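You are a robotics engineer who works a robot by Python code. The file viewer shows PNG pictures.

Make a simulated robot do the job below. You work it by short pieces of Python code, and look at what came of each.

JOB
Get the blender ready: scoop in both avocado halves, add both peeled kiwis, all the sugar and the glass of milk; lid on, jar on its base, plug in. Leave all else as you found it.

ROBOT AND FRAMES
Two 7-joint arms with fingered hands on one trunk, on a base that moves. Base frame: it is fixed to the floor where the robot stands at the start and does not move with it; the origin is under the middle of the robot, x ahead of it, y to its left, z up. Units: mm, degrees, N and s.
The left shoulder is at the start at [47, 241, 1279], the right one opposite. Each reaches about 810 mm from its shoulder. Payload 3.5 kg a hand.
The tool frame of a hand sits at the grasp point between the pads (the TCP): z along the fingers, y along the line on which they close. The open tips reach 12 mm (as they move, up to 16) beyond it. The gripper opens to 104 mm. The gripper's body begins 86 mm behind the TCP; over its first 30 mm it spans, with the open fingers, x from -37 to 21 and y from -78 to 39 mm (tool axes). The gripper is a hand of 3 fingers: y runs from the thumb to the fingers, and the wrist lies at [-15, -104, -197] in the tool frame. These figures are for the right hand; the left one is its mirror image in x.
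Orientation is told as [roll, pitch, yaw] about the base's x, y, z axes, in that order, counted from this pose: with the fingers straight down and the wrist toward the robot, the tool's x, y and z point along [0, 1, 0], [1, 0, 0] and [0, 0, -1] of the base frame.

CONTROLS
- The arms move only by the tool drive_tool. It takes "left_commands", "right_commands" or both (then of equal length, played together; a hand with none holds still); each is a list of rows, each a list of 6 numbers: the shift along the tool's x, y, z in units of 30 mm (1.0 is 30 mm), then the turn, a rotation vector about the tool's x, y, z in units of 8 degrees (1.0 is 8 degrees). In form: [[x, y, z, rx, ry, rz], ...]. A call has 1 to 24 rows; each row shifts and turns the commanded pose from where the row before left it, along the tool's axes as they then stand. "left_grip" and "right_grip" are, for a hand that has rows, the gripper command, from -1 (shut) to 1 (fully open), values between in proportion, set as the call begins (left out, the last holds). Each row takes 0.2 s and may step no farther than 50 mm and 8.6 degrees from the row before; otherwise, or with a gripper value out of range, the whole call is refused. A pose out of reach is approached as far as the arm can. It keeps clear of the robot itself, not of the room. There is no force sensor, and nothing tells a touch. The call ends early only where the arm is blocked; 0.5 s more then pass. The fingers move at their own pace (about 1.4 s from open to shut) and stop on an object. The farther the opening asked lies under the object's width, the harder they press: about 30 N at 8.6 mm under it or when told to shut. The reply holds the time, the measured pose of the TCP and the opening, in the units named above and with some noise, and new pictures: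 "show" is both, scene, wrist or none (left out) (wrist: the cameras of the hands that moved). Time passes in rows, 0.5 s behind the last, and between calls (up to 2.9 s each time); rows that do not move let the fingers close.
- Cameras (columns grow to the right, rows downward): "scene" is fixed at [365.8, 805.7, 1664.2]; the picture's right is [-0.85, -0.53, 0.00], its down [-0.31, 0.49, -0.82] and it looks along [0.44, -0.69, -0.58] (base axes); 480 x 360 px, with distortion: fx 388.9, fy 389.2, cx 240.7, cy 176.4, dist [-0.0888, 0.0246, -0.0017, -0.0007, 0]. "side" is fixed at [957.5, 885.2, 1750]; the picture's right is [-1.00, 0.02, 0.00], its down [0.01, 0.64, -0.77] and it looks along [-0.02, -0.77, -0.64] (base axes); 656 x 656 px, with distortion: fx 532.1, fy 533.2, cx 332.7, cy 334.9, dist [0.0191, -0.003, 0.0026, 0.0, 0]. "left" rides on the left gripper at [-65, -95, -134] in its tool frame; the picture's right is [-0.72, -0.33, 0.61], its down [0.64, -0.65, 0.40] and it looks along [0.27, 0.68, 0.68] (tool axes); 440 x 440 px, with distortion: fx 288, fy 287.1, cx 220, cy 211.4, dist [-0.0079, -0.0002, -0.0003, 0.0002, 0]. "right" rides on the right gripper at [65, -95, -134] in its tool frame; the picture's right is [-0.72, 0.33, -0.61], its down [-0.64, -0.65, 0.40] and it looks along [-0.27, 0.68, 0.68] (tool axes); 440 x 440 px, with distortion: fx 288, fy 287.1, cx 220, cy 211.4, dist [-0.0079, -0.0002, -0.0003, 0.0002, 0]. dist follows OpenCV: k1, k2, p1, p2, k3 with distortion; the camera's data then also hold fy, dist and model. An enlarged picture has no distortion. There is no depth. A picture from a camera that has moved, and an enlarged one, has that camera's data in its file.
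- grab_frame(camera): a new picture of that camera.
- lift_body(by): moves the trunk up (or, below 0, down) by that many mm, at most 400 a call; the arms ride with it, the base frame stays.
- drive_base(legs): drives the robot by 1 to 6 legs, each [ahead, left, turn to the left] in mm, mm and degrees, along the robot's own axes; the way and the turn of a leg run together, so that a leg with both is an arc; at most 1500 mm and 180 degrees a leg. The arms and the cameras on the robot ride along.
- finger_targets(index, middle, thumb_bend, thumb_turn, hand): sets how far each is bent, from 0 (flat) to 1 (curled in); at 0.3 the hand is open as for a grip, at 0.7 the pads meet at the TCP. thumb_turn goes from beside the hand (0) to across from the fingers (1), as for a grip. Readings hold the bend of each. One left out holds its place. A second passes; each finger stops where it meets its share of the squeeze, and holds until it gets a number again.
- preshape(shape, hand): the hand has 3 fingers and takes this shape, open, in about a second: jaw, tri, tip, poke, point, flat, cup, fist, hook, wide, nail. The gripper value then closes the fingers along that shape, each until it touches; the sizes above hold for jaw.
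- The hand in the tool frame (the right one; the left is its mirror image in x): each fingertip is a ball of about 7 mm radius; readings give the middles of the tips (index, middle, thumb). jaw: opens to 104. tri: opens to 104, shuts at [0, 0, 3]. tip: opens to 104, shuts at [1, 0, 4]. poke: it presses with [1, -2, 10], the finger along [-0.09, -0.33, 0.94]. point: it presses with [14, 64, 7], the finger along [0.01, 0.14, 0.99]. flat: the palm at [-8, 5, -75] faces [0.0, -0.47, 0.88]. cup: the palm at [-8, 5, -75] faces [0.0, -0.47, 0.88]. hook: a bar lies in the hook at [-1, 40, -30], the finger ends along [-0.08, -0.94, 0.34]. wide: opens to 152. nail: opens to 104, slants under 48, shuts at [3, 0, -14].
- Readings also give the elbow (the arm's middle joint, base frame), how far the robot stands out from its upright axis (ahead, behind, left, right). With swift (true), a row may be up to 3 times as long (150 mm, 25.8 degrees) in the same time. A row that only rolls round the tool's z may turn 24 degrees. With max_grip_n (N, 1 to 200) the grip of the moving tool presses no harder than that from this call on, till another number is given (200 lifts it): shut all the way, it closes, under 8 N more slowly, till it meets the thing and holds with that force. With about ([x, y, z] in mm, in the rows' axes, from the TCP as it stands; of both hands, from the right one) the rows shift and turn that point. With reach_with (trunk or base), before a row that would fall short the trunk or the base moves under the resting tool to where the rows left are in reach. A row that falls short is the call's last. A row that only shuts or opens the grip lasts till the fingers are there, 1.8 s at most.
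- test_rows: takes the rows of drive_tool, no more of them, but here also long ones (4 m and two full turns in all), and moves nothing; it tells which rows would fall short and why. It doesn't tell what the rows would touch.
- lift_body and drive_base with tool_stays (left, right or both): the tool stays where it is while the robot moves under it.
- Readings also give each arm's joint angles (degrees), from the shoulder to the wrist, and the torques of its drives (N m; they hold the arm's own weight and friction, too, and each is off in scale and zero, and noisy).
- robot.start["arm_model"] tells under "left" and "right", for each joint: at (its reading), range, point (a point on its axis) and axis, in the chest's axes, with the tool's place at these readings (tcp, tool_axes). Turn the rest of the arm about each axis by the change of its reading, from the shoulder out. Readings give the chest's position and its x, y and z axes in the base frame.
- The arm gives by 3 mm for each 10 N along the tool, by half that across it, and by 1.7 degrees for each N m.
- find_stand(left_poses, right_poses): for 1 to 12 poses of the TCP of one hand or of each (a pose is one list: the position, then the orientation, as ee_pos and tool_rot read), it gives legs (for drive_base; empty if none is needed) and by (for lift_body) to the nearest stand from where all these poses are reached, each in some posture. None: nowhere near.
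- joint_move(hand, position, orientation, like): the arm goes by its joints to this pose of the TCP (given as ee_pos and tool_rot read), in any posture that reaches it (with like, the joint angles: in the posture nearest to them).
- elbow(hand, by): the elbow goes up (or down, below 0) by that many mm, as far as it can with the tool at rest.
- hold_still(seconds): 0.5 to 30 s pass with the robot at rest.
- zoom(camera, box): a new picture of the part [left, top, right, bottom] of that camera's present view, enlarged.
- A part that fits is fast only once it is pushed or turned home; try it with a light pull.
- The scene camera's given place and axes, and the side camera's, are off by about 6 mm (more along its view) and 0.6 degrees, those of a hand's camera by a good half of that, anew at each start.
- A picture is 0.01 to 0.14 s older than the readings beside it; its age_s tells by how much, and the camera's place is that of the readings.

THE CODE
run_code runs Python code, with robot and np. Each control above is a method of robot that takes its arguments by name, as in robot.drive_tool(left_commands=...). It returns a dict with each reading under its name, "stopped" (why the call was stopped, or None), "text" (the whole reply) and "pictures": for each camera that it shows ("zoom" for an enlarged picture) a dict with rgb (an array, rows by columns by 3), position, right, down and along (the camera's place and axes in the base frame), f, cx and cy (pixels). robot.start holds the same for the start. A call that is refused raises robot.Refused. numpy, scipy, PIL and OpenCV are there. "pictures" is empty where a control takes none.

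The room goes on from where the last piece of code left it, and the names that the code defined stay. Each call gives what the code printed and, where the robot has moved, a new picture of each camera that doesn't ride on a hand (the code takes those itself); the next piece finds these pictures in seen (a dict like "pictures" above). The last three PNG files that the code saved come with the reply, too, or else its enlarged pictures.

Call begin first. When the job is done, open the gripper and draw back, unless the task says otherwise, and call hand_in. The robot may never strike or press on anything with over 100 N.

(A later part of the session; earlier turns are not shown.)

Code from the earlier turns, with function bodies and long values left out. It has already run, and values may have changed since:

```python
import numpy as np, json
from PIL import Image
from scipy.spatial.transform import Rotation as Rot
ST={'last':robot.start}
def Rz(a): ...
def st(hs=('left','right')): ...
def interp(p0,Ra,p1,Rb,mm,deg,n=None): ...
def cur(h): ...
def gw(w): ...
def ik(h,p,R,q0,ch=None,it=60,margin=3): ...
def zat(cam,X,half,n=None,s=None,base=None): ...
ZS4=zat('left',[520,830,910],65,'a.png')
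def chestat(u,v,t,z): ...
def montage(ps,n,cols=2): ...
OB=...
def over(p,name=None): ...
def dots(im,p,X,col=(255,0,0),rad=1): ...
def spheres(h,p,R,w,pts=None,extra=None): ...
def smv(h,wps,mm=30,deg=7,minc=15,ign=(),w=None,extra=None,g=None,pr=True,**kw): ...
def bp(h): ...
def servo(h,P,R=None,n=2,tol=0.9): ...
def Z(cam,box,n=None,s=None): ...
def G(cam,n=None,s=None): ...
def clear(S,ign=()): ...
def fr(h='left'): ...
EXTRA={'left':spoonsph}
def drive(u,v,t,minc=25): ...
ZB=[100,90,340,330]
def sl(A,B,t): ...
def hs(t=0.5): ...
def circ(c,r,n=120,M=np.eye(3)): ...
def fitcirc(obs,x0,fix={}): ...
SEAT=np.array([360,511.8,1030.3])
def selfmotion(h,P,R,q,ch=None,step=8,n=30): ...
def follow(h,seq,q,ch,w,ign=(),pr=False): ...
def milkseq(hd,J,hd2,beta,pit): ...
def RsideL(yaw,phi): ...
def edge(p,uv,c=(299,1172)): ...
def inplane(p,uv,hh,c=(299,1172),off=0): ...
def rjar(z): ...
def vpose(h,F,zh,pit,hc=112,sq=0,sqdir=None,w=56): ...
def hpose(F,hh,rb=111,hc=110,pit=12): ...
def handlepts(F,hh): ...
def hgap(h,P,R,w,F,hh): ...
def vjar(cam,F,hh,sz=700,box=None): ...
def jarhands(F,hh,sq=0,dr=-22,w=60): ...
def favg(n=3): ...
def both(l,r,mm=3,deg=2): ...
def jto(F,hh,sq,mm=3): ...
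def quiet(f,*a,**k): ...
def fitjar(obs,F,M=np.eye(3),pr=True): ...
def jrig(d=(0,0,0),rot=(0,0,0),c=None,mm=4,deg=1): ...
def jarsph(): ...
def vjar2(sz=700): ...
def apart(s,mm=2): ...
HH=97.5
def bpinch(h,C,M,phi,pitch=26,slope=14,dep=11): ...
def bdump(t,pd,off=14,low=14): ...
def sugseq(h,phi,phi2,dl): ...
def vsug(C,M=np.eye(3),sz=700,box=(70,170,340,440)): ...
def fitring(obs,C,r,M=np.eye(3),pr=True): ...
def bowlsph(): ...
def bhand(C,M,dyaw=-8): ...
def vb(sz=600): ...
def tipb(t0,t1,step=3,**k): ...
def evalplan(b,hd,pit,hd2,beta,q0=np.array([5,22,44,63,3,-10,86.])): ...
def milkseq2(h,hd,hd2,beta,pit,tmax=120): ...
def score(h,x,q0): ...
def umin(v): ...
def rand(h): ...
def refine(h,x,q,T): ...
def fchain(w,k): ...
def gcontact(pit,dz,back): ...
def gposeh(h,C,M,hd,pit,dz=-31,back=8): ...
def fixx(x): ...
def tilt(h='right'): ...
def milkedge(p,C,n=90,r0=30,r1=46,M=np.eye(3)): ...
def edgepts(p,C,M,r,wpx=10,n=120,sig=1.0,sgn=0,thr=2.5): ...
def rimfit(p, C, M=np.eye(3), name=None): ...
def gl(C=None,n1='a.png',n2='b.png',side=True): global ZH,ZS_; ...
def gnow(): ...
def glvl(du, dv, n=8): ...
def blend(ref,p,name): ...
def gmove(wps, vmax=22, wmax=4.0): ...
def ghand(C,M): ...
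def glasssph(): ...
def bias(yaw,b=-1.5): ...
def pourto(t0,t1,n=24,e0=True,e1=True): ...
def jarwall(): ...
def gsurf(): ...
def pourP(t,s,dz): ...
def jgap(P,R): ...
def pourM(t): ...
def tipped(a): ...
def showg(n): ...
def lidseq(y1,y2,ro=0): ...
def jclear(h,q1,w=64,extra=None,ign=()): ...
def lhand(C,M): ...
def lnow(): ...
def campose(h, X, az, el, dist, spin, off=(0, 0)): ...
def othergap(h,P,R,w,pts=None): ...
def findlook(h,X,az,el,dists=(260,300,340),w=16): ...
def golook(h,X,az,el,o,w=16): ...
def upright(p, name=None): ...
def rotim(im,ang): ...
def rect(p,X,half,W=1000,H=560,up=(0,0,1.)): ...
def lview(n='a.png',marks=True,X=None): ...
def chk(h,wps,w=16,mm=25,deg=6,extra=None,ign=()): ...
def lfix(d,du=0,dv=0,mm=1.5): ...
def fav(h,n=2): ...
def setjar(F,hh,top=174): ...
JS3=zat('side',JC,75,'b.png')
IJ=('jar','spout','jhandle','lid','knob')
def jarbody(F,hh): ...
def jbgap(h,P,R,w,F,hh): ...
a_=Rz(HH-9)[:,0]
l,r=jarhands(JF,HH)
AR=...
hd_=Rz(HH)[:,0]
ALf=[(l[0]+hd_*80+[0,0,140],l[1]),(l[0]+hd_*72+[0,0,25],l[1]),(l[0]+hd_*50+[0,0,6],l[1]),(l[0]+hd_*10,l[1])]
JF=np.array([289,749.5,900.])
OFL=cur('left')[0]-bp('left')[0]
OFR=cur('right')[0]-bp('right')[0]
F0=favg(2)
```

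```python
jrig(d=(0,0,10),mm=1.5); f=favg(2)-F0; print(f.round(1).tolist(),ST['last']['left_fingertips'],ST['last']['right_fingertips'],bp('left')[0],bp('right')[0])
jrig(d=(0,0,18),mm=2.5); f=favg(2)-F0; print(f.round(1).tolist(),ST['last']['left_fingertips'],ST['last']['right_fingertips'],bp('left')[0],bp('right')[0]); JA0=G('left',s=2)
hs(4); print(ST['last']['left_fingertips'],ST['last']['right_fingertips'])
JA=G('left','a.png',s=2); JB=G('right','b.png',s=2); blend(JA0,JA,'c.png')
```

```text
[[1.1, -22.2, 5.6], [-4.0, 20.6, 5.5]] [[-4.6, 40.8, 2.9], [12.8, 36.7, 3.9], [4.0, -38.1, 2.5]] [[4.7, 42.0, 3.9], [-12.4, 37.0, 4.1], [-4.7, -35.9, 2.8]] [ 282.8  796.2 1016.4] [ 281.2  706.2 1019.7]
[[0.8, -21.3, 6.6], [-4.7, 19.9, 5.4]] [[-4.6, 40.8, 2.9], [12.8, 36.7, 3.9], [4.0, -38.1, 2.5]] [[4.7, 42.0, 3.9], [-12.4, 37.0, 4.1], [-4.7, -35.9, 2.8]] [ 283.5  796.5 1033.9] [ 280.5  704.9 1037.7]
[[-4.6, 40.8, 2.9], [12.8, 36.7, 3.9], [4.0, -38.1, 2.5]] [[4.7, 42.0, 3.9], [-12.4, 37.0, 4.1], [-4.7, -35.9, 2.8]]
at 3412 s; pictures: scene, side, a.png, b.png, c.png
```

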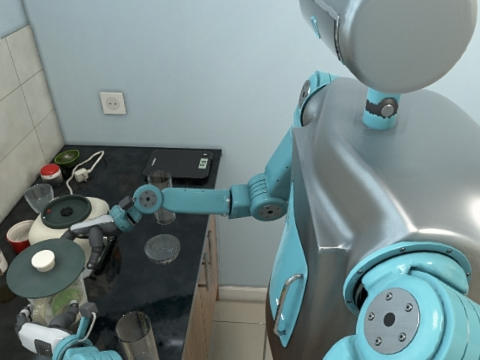

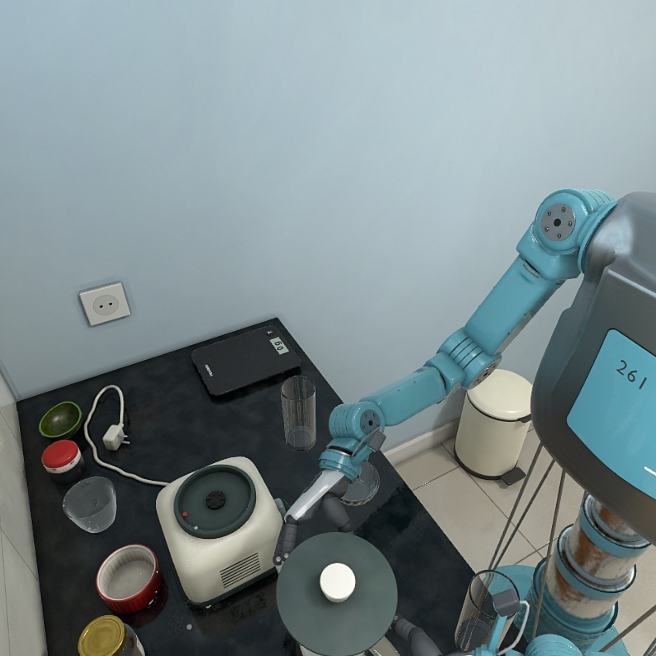

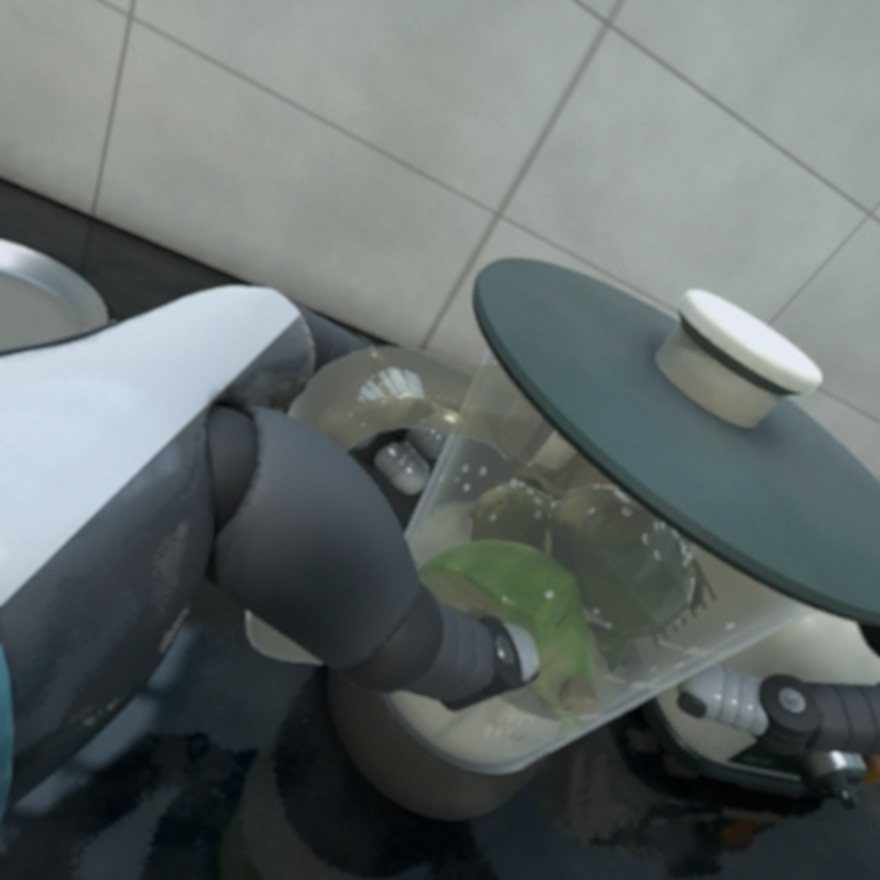

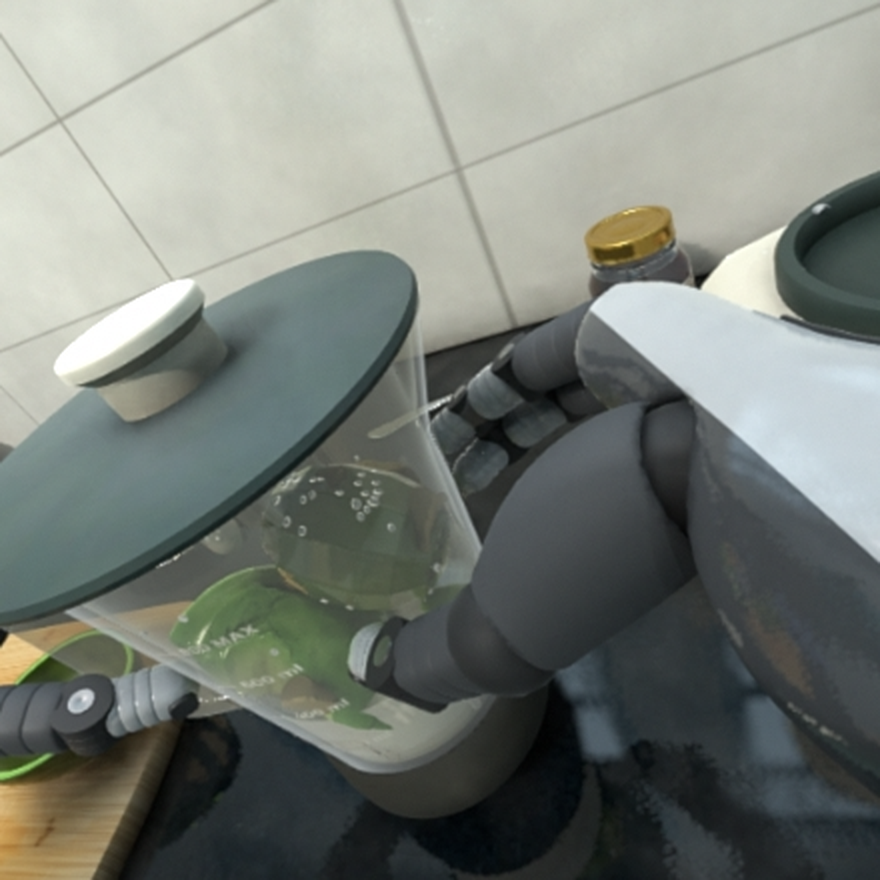

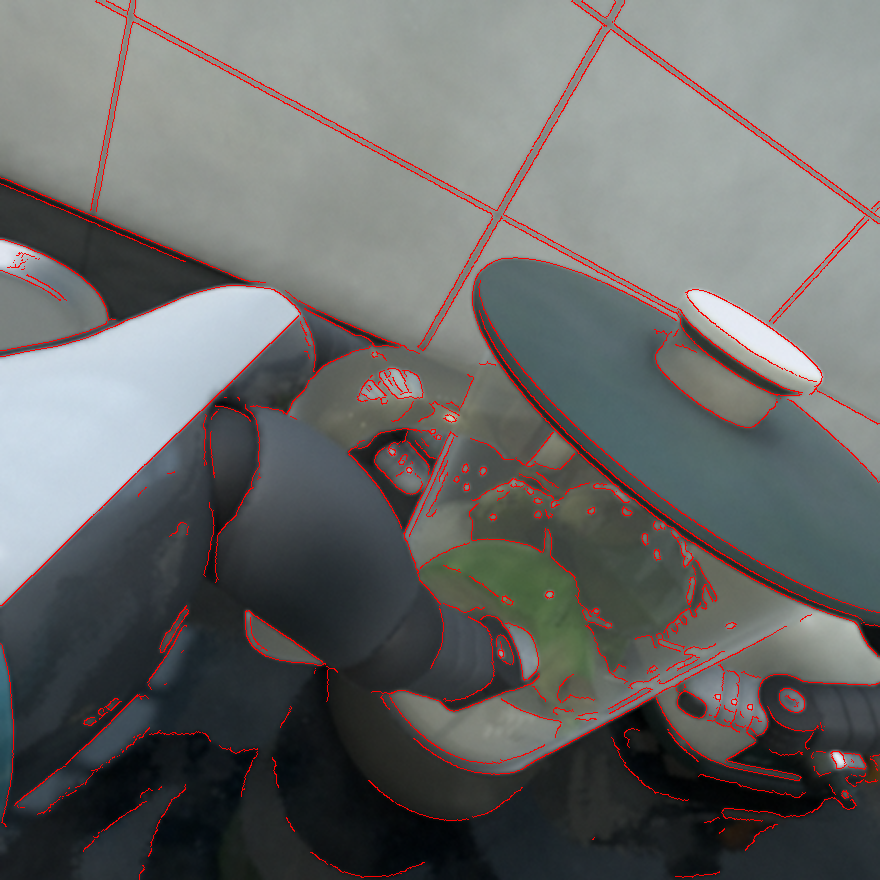

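```python
obsJ=[(JA,178,72.8,[(490,264),(515,258),(560,268),(620,288),(675,314),(830,434),(878,482),(485,310),(530,390),(620,480),(720,552),(820,600)]),
(JB,178,72.8,[(220,298),(290,268),(365,250),(405,265),(412,290),(385,345),(310,432),(200,515),(100,578),(20,608),(50,418),(5,460)]),
(JA,0,49.7,[(335,730),(370,782),(410,810),(455,820),(500,805)]),(JB,0,49.7,[(350,785),(390,812),(430,818),(490,795),(530,750),(547,705)])]
Fj,Qj=fitjar(obsJ,JF+[0,0,20]); fitjar(obsJ[:2],JF+[0,0,20])
Pr,Rr_=bp('right'); JT,JR=Rr_.T@(Fj-Pr),Rr_.T@Qj; Pl_,Rl_=bp('left'); JTL,JRL=Rl_.T@(Fj-Pl_),Rl_.T@Qj
def jnow():
    Pr,Rr_=bp('right'); Pl_,Rl_=bp('left'); return (Pr+Rr_@JT+Pl_+Rl_@JTL)/2,sl(Rr_@JR,Rl_@JRL,.5)
print(SEAT)
for bv in (530,560,590,620):
    ch=chestat(-292,bv,0,1367); d=SEAT-Fj
    for h in('left','right'):
        P,R=cur(h); P=P+[0,0,140]; q=ik(h,P,R,ST['last'][h+'_joint angles'])[0]; P=P+[-292+278.9,bv-828.7,0]; E=cur(h)[0]+d
        print(bv,h,follow(h,interp(P,R,E+[0,0,25],R,30,5)+[(E,R)],q,ch,60,ign=IJ+('seat',)))
```

```text
foot [295.6 745.9 922.6] lean(u,v) deg [-1.1, 2.4] rms 0.99
foot [298.8 745.2 922.4] lean(u,v) deg [-1.6, 2.6] rms 0.69
[ 360.   511.8 1030.3]
530 left (0, 50, 9, (120, 'base', 4))
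530 right (0, 28, 48, (98, 'glassB', 4))
560 left (0, 48, 12, (115, 'glassA', 3))
560 right (0, 31, 49, (97, 'glassB', 3))
590 left (0, 43, 14, (112, 'glassA', 3))
590 right (0, 34, 50, (96, 'glassB', 3))
620 left (0, 38, 16, (110, 'glassA', 3))
620 right (0, 37, 51, (95, 'glassB', 3))
at 3415 s; pictures: none, as the robot has not moved
```

```python
def jarsph(): return np.array([np.r_[JT+JR@[r0*np.cos(a),r0*np.sin(a),z],r] for z,r0,r in ((10,40,10),(90,30,25),(170,63,11)) for a in np.arange(12)*np.pi/6])
EXTRA['right']=jarsph
for k_ in IJ: OB.pop(k_)
jrig(rot=(2.5,1.3,0),mm=2,deg=.5); jrig(d=(0,0,70),mm=3.5); jrig(d=(0,0,72),mm=3.5)
F,Q=jnow(); print(F,np.degrees(Q[:2,2]),(favg(1)-F0).round(1).tolist(),ST['last']['left_fingertips'],ST['last']['right_fingertips'],np.linalg.norm(bp('left')[0]-bp('right')[0]))
drive(-292,590,0,minc=15); F,Q=jnow(); print(F,np.degrees(Q[:2,2]),ST['last']['left_fingertips'],ST['last']['right_fingertips'],np.linalg.norm(bp('left')[0]-bp('right')[0])); st()
JA2=G('left','a.png',s=2); JB2=G('right','b.png',s=2); blend(JA,JA2,'c.png')
```

```text
[ 295.1  749.2 1063.5] [0.1 0.1] [[-8.4, -18.2, 9.4], [-4.9, 21.2, 5.3]] [[-4.6, 40.8, 2.9], [11.6, 38.2, 4.3], [4.7, -38.6, 2.9]] [[4.4, 42.7, 3.7], [-11.8, 38.2, 4.1], [-4.7, -35.9, 2.8]] 91.53281938234025
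drive clearance (22, 'seat')
[ 281.7  512.7 1064. ] [0.1 0.1] [[-4.6, 40.8, 2.9], [11.6, 38.2, 4.3], [4.7, -38.6, 2.9]] [[4.4, 42.7, 3.7], [-11.8, 38.2, 4.1], [-4.7, -35.9, 2.8]] 91.30691567493535
t 3431.5 base [-294.   591.1    0. ] chest [-280.   588.5 1366.2] trunk [-461.0, 293.0]
left [ 271.8  558.3 1178.1] rpy [-67.3   1.1  13.6] w 62.0 jaw q [ 55.5  28.1 -65.   98.9  19.5 -36.5 118.4] elb [ -31.5  948.2 1211.7]
right [ 269.6  467.  1176.4] rpy [ 66.2   1.8 -16. ] w 62.0 jaw q [ 24.8  14.8  -6.8 104.9  44.9 -59.1  55.1] elb [-117.8  276.3 1109.7]
at 3432 s; pictures: scene, side, a.png, b.png, c.png
```

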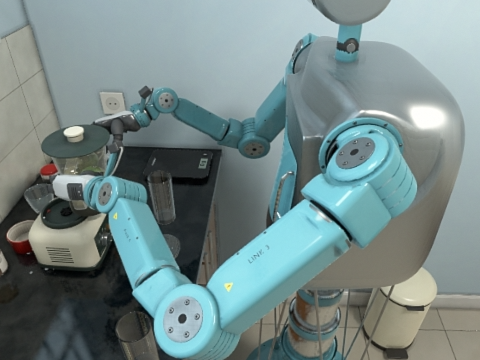

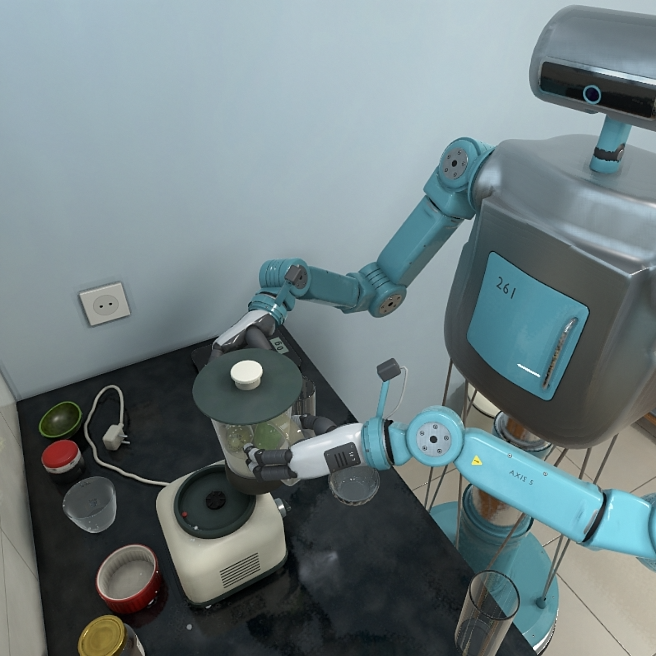

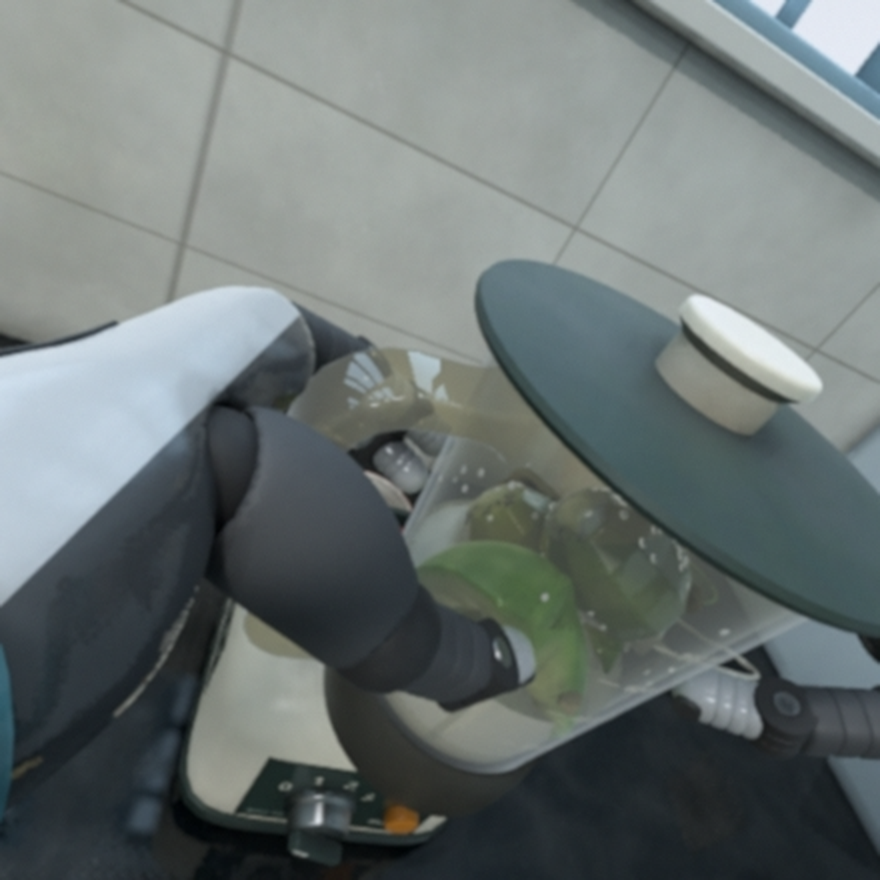

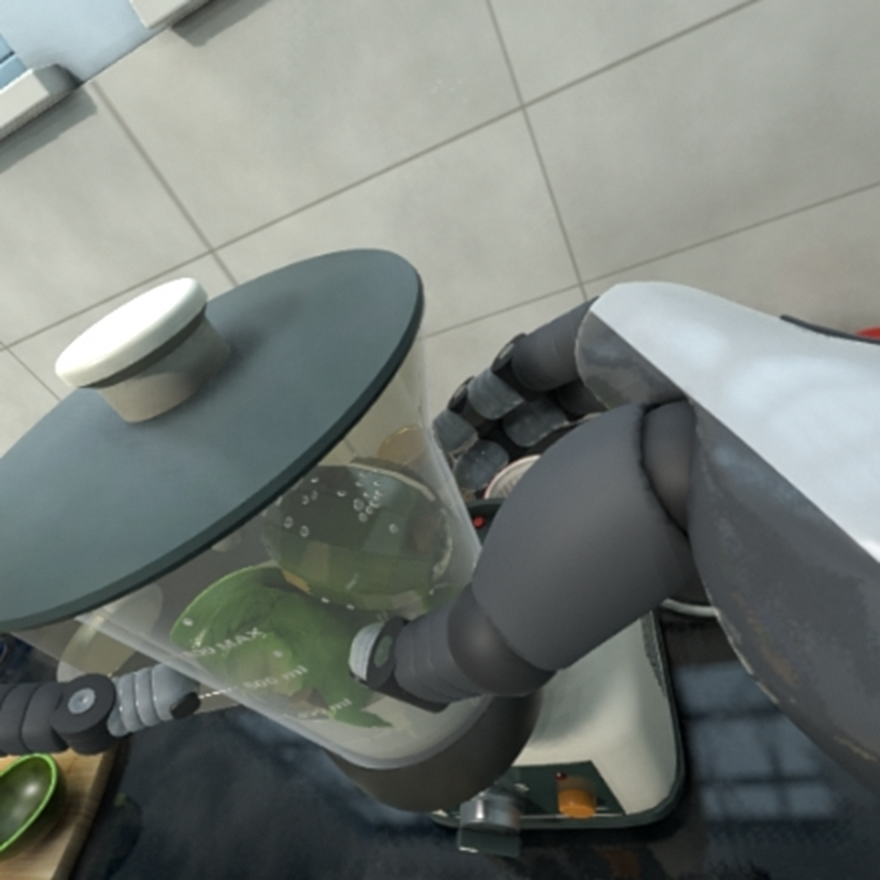

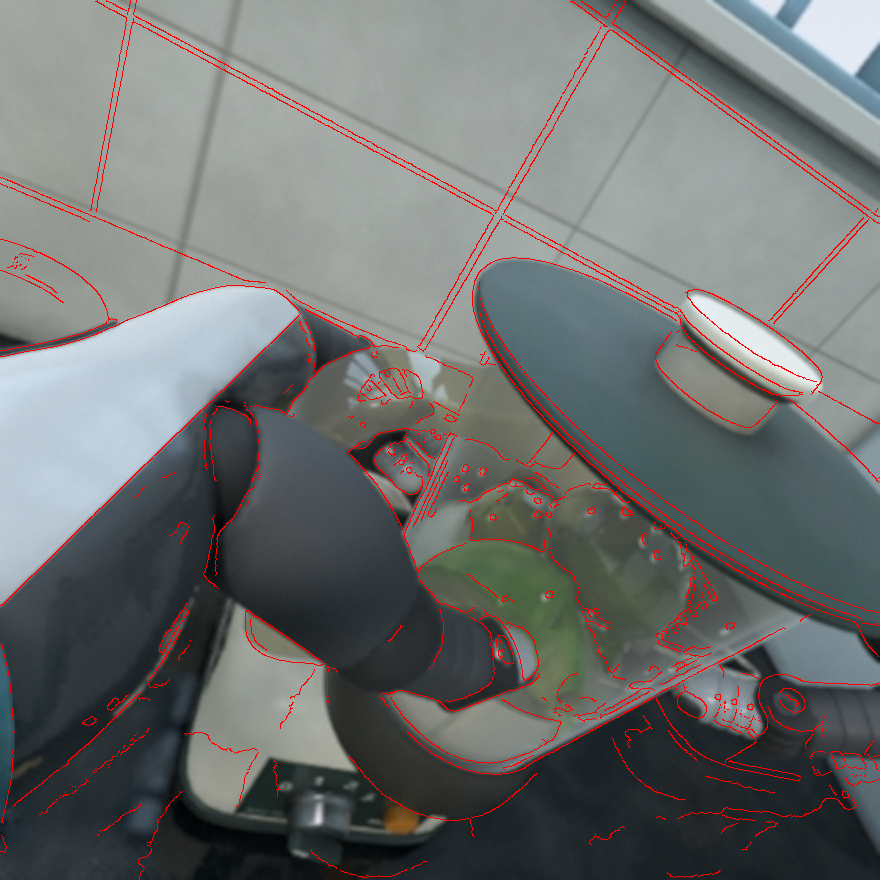

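```python
F,Q=jnow(); d=SEAT+[-2,0,27]-F; print(d); jrig(d=d*[1,1,0],mm=3.5); jrig(d=d*[0,0,1],mm=2); hs(.6); F,Q=jnow(); print(F,np.degrees(Q[:2,2]))
JA=G('left',s=2); JB=G('right',s=2); JS=zat('side',F+[0,0,85],95); JE=zat('scene',F+[0,0,85],70)
def jover(p,F,Q):
    im=over(p); dots(im,p,circ(F+Q[:,2]*178,72.8,60,Q),(255,255,0),1); dots(im,p,circ(F,49.7,50,Q),(0,255,255),1); dots(im,p,circ(SEAT+[0,0,9.7],61,60),(255,0,0),1); return im
montage([jover(JA,F,Q),jover(JB,F,Q)],'a.png'); Image.fromarray(jover(JS,F,Q)).save('b.png'); Image.fromarray(jover(JE,F,Q)).save('c.png')
```

```text
[75.9 -0.9 -6.8]
[ 358.3  512.4 1057.9] [0.1 0.1]
at 3442 s; pictures: scene, side, a.png, b.png, c.png
```

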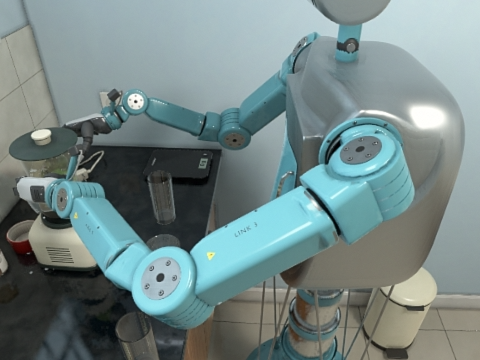

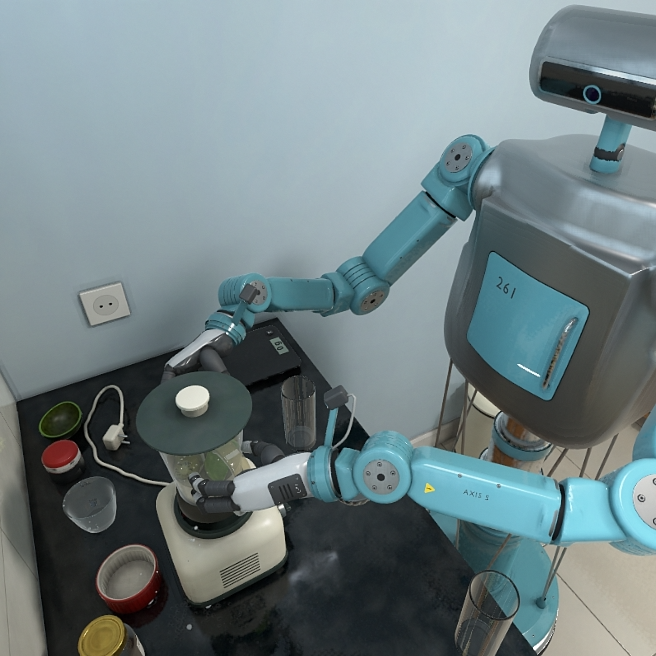

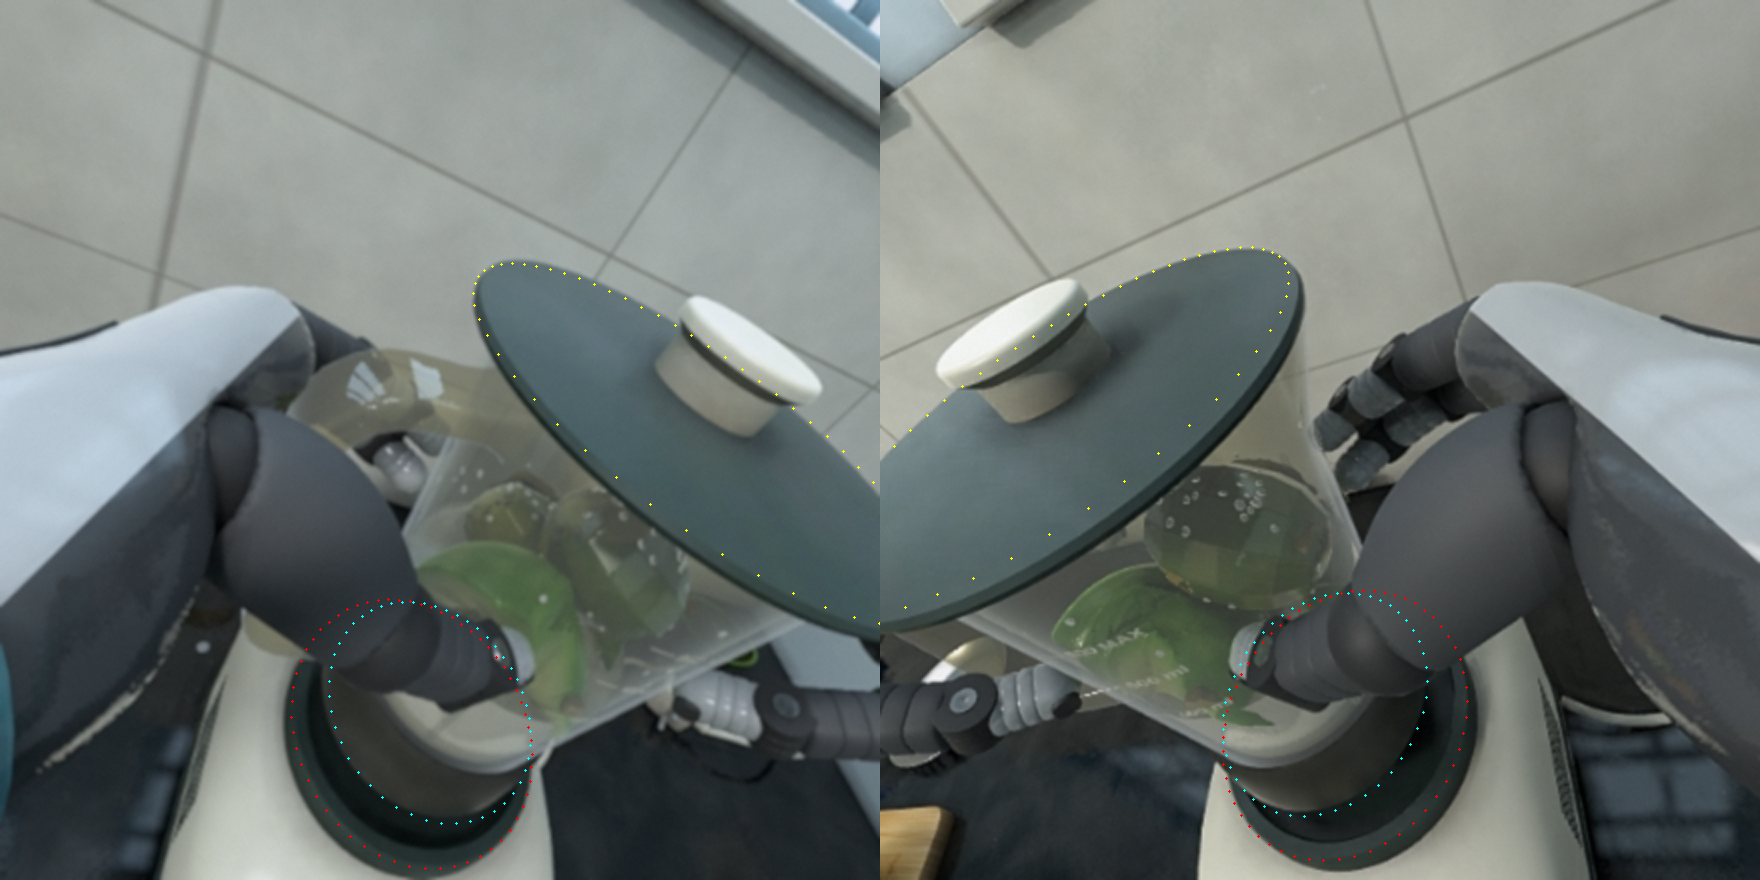

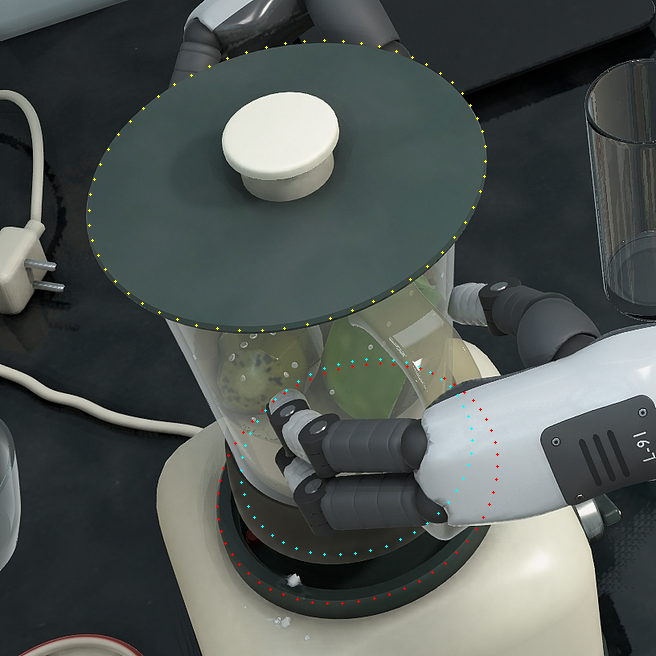

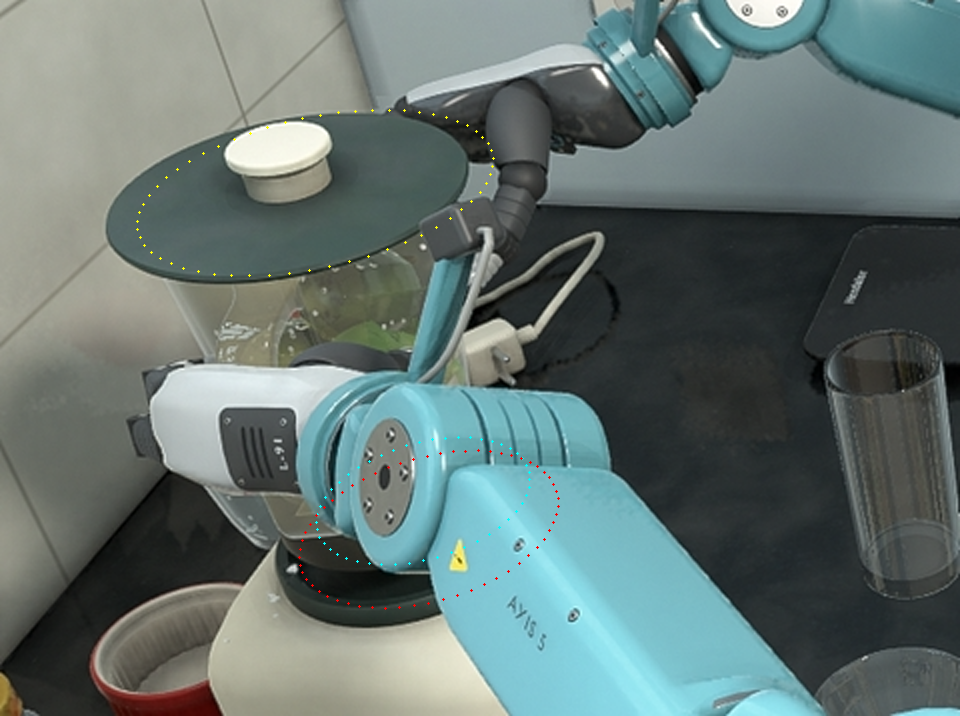

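```python
def bright(im,g=.55): return (255*(np.asarray(im)/255.)**g).astype('uint8')
def seatpics(marks=False):
    global ZA,ZB,ZS4
    ZA=Z('left',[130,290,280,440]); ZB=Z('right',[160,290,310,440]); ZS4=zat('side',SEAT+[0,15,15],52)
    for p,n in((ZA,'a.png'),(ZB,'b.png'),(ZS4,'c.png')): Image.fromarray(bright(over(p))).save(n)
seatpics()
```

```text
at 3445 s; pictures: a.png, b.png, c.png
```

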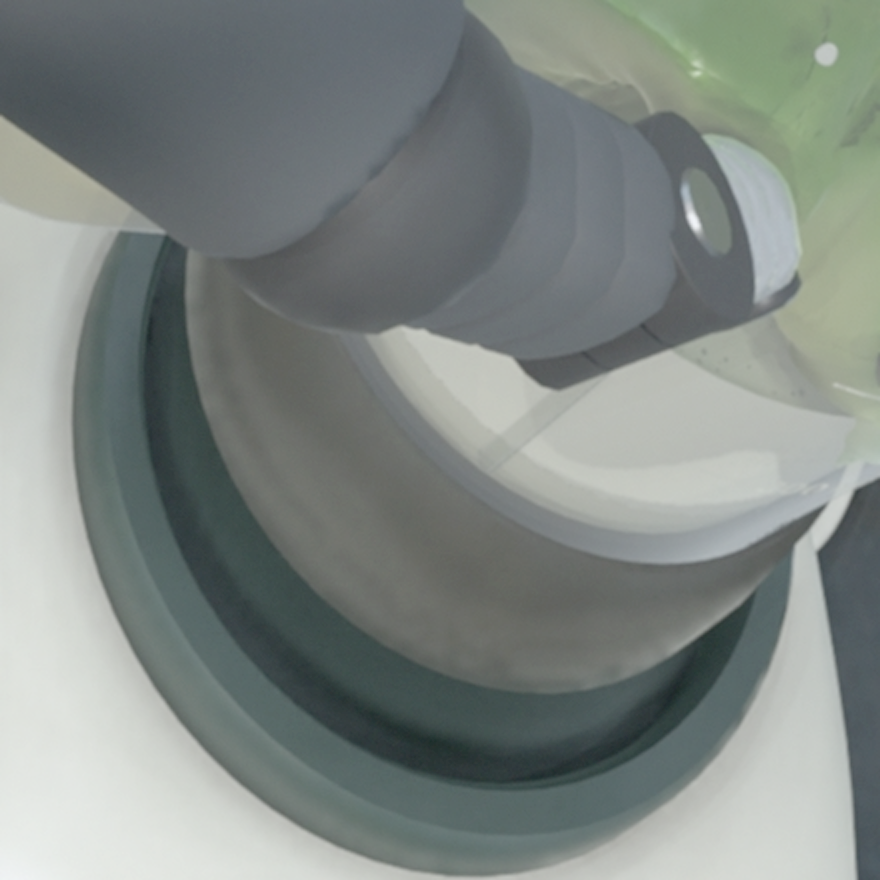

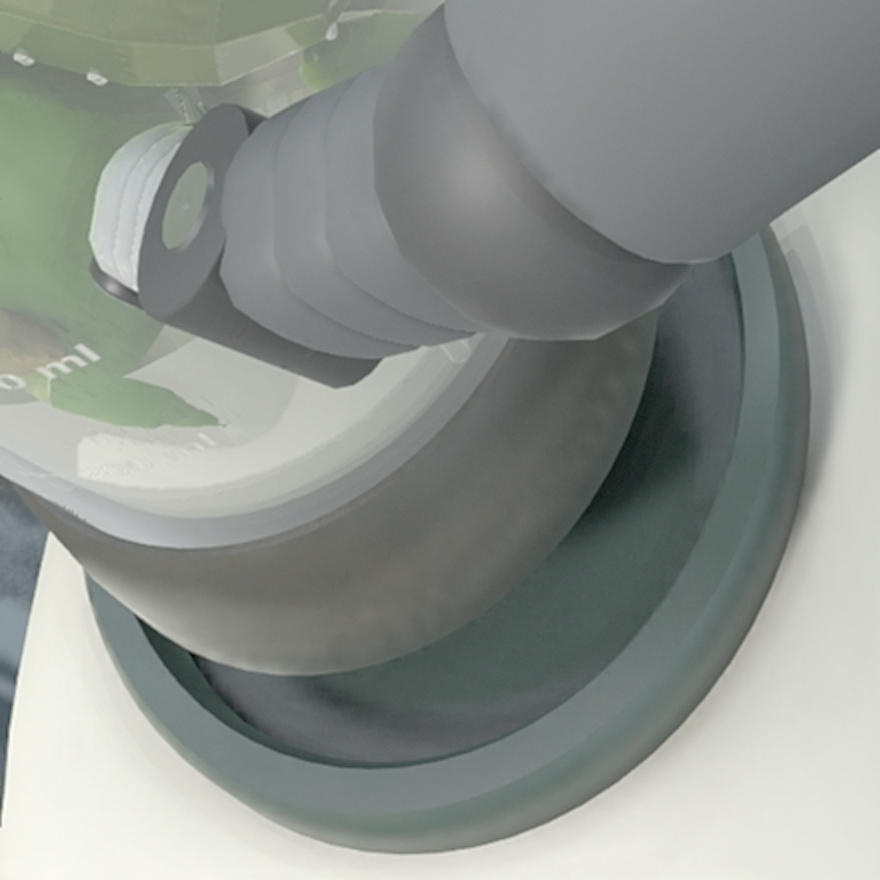

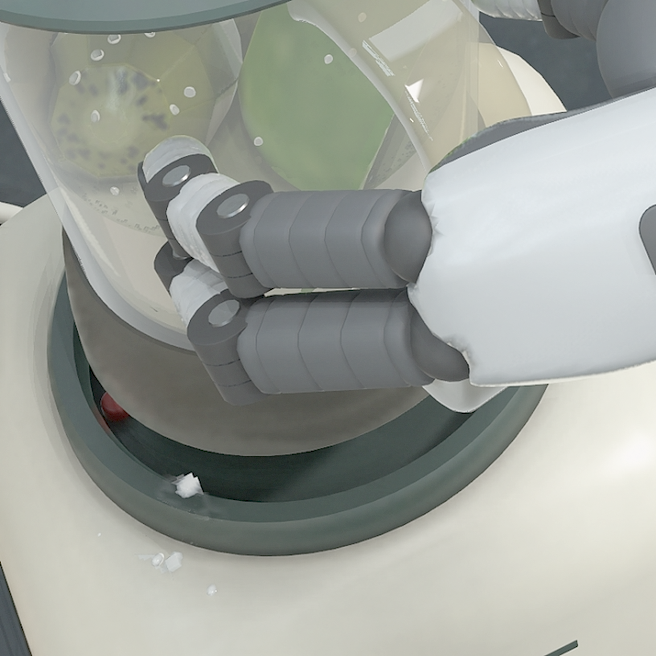

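```python
fa=[(186,290),(193,370),(220,455),(270,535),(340,612),(420,663),(490,687),(550,692),(620,681),(690,645),(750,597)]
fb=[(656,340),(640,410),(600,485),(540,565),(470,625),(390,662),(310,675),(240,668),(180,643),(130,610)]
fs=[(80,345),(100,385),(140,420),(190,444),(260,456),(330,447),(390,425)]
ra=[(165,240),(145,310),(140,400),(155,490),(195,580),(260,670),(340,737),(420,776),(500,789),(580,782),(660,742),(720,680),(752,605)]
rb=[(732,255),(745,340),(738,430),(710,520),(660,610),(600,680),(520,735),(440,762),(370,769),(300,760),(230,725),(175,675),(140,620)]
rs=[(73,350),(85,400),(115,445),(160,477),(240,501),(300,502),(370,487),(440,448),(470,415)]
ring,e=fitcirc([(ZA,ra),(ZB,rb),(ZS4,rs)],[360,512,1040,55]); print('ring',ring,e,fitcirc([(ZA,ra),(ZB,rb)],[360,512,1040,55],{2:ring[2]}))
foot,e=fitcirc([(ZA,fa),(ZB,fb),(ZS4,fs)],[358,512,1058,50]); print('foot',foot,e,fitcirc([(ZA,fa),(ZB,fb)],[360,512,1058,50],{2:foot[2]}))
la=[(492,266),(517,260),(560,268),(620,290),(675,320),(830,433),(878,482),(487,312),(530,392),(620,487),(720,562),(820,612)]
lb=[(220,296),(290,264),(365,247),(405,260),(418,290),(392,350),(318,436),(205,522),(100,585),(20,614),(50,415),(5,457)]
ls=[(88,205),(110,150),(170,95),(250,55),(330,42),(400,52),(460,88),(486,150),(450,235),(370,295),(250,328),(150,303),(105,260)]
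lid,Ql=fitring([(JA,la),(JB,lb),(JS,ls)],F+[0,0,178],72.8); print('lean from axis',np.degrees((lid[:2]-foot[:2])/178),lid[2]-foot[2])
```

```text
ring [ 360.   510.8 1039.1   55.1] 0.38 (array([ 360. ,  510.6, 1039.1,   55.1]), np.float64(0.25))
foot [ 361.5  513.6 1057.1   51. ] 0.48 (array([ 361.9,  513.4, 1057.1,   51.3]), np.float64(0.4))
c [ 358.1  511.4 1235.6] lean(u,v) [-0.8, -0.6] rms 1.07
lean from axis [-1.1 -0.7] 178.4720771119048
at 3445 s; pictures: none, as the robot has not moved
```

```python
Fj=np.array([361.7,513.5,1057.1]); Qj=Rot.from_rotvec(np.radians([0.7,-1.0,0])).as_matrix()
Pr,Rr_=bp('right'); JT,JR=Rr_.T@(Fj-Pr),Rr_.T@Qj; Pl_,Rl_=bp('left'); JTL,JRL=Rl_.T@(Fj-Pl_),Rl_.T@Qj
SEAT=np.array([360,510.8,1030.])
jrig(d=(-1.7,-2.7,-10),rot=(-0.7,1.0,0),c=Fj,mm=1.5); Fa=favg(2); F,Q=jnow(); print(F,np.degrees(Q[:2,2]))
for dz in (-6,-4,-3):
    F,Q=jnow(); e=np.clip(SEAT-F,-1.5,1.5)*[1,1,0]*.7; jrig(d=e+[0,0,dz],mm=1); f=favg(1)-Fa; F,Q=jnow(); print(dz,f.round(1).tolist(),f.sum(0).round(1),F,np.degrees(Q[:2,2]))
    if f.sum(0)[2]<-3: break
seatpics()
```

```text
[ 359.5  511.7 1045.8] [ 0.1 -0.2]
-6 [[1.7, -0.3, -0.5], [0.1, 0.1, 0.2]] [ 1.8 -0.2 -0.3] [ 359.9  510.9 1040.5] [ 0.  -0.3]
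-4 [[1.1, -0.4, -0.6], [1.0, 0.1, -0.3]] [ 2.1 -0.3 -0.9] [ 359.9  510.8 1036.1] [ 0.1 -0.2]
-3 [[0.8, -0.5, -0.4], [1.0, 0.3, -0.1]] [ 1.7 -0.2 -0.6] [ 360.3  510.8 1033.2] [ 0.1 -0.2]
at 3457 s; pictures: scene, side, a.png, b.png, c.png
```

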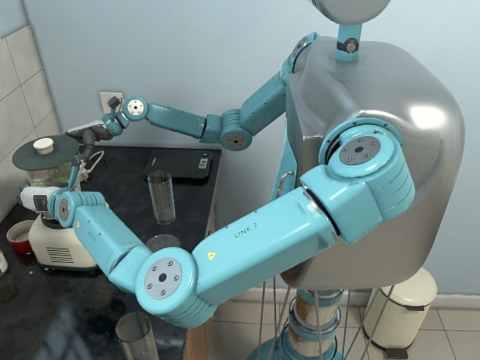

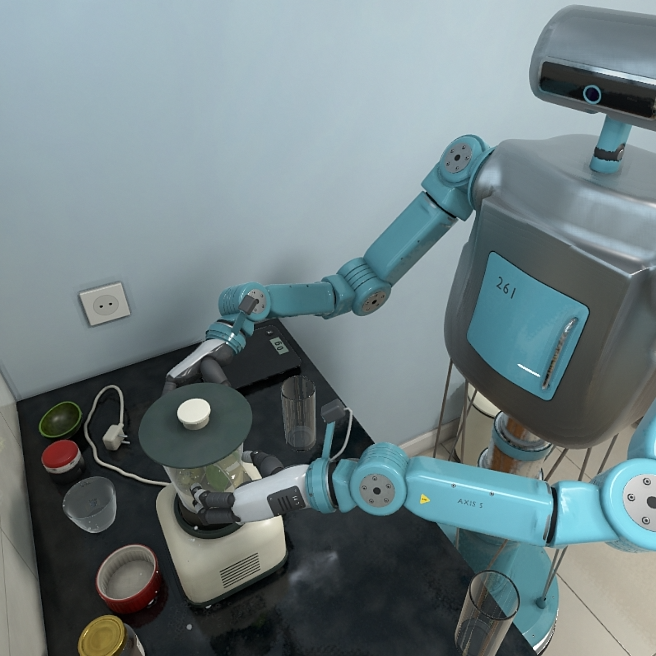

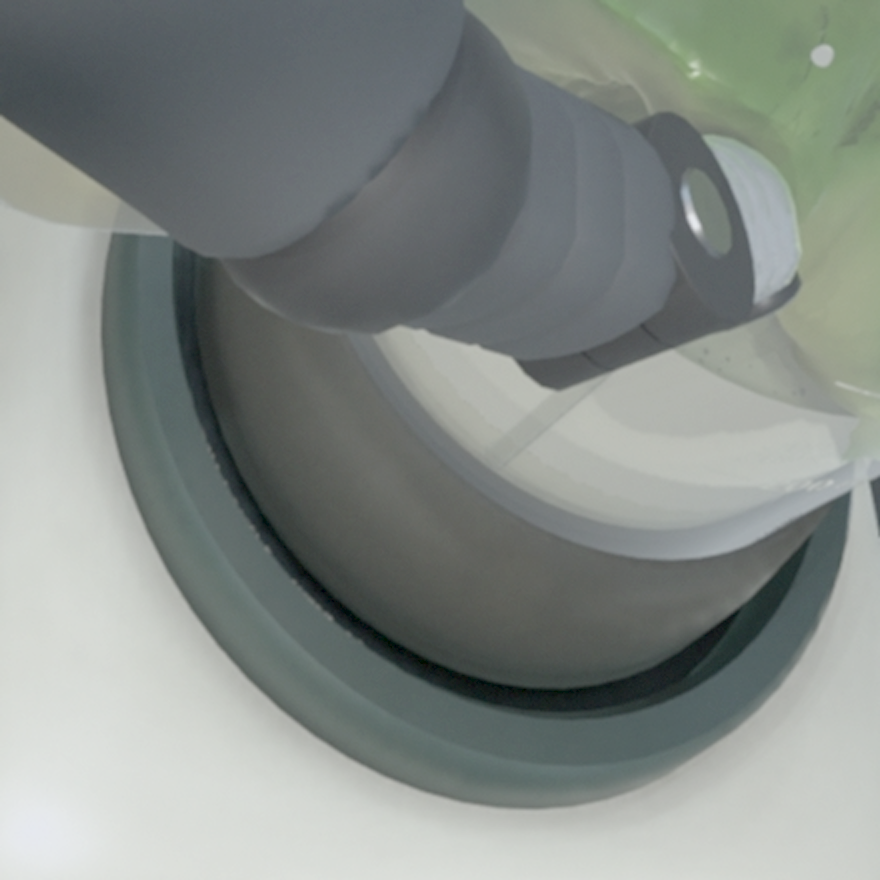

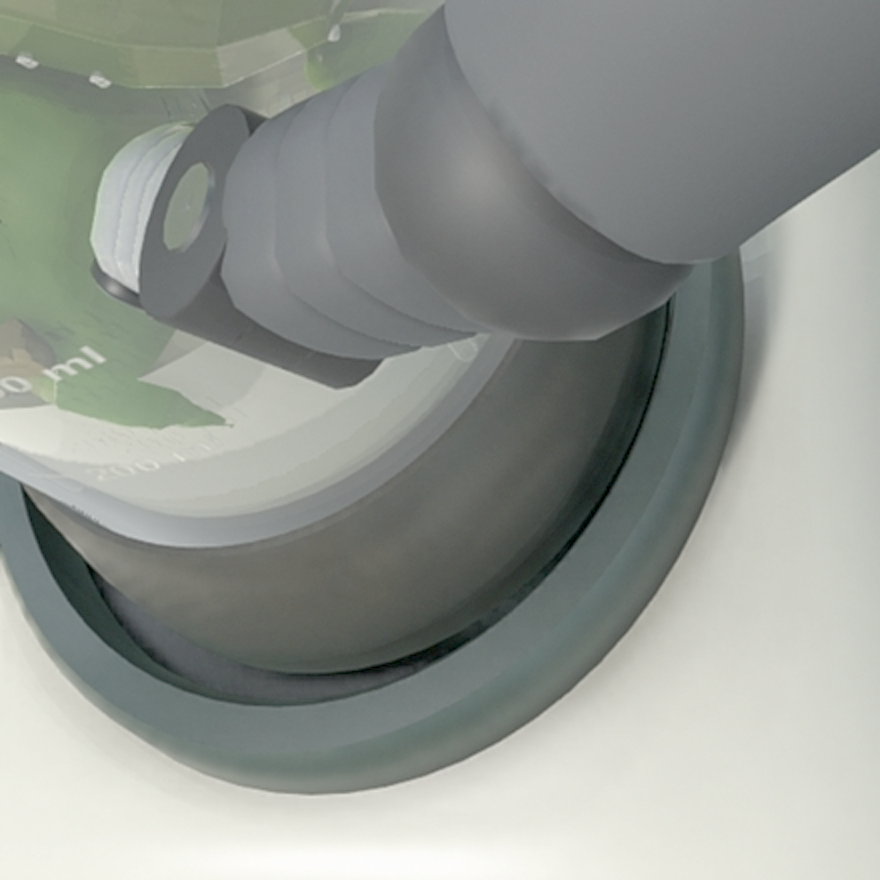

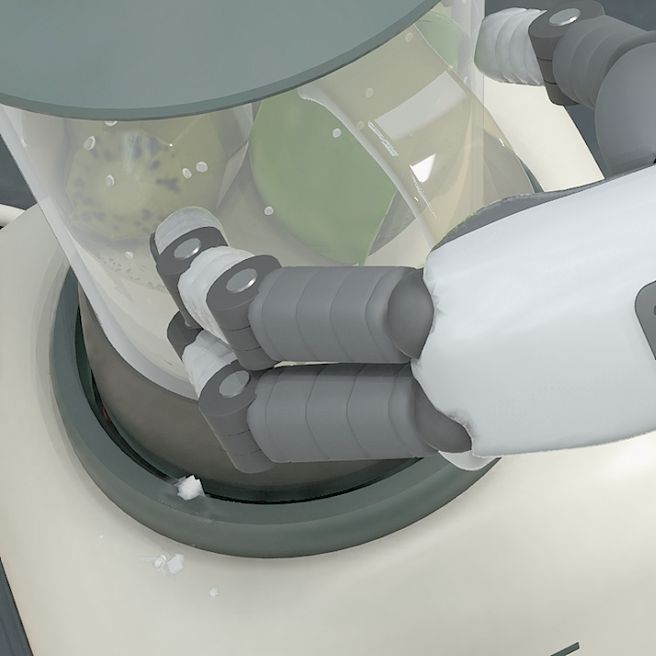

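```python
for k in range(7):
    jrig(d=[0,0,-2.2],mm=1); f=favg(1)-Fa; F,Q=jnow(); print(k,f.round(1).tolist(),f.sum(0).round(1),F,np.degrees(Q[:2,2]))
    if f.sum(0)[2]<-13: break
seatpics(); JS=zat('side',SEAT+[0,0,110],95); im=over(JS); dots(im,JS,circ(SEAT+[0,0,178],72.8,60),(255,255,0),1); Image.fromarray(im).save('c.png')
```

```text
0 [[0.5, -1.2, -0.9], [1.0, -0.3, -0.2]] [ 1.4 -1.4 -1. ] [ 360.4  510.3 1030.4] [ 0.1 -0.3]
1 [[1.8, -1.5, -1.0], [1.9, 0.5, -0.8]] [ 3.8 -1.  -1.8] [ 360.4  511.  1029.3] [ 0.  -0.3]
2 [[2.0, -1.8, -2.9], [0.9, 0.8, -2.7]] [ 2.9 -1.  -5.6] [ 360.5  511.  1028.8] [-0.1 -0.3]
3 [[1.7, -1.8, -5.4], [1.7, 1.2, -5.5]] [  3.4  -0.6 -11. ] [ 360.9  510.7 1028.2] [-0.4 -0.3]
4 [[2.0, -1.9, -8.3], [1.2, 0.9, -7.2]] [  3.2  -1.  -15.4] [ 361.1  510.5 1027.8] [-0.5 -0.1]
at 3470 s; pictures: scene, side, a.png, b.png, c.png
```

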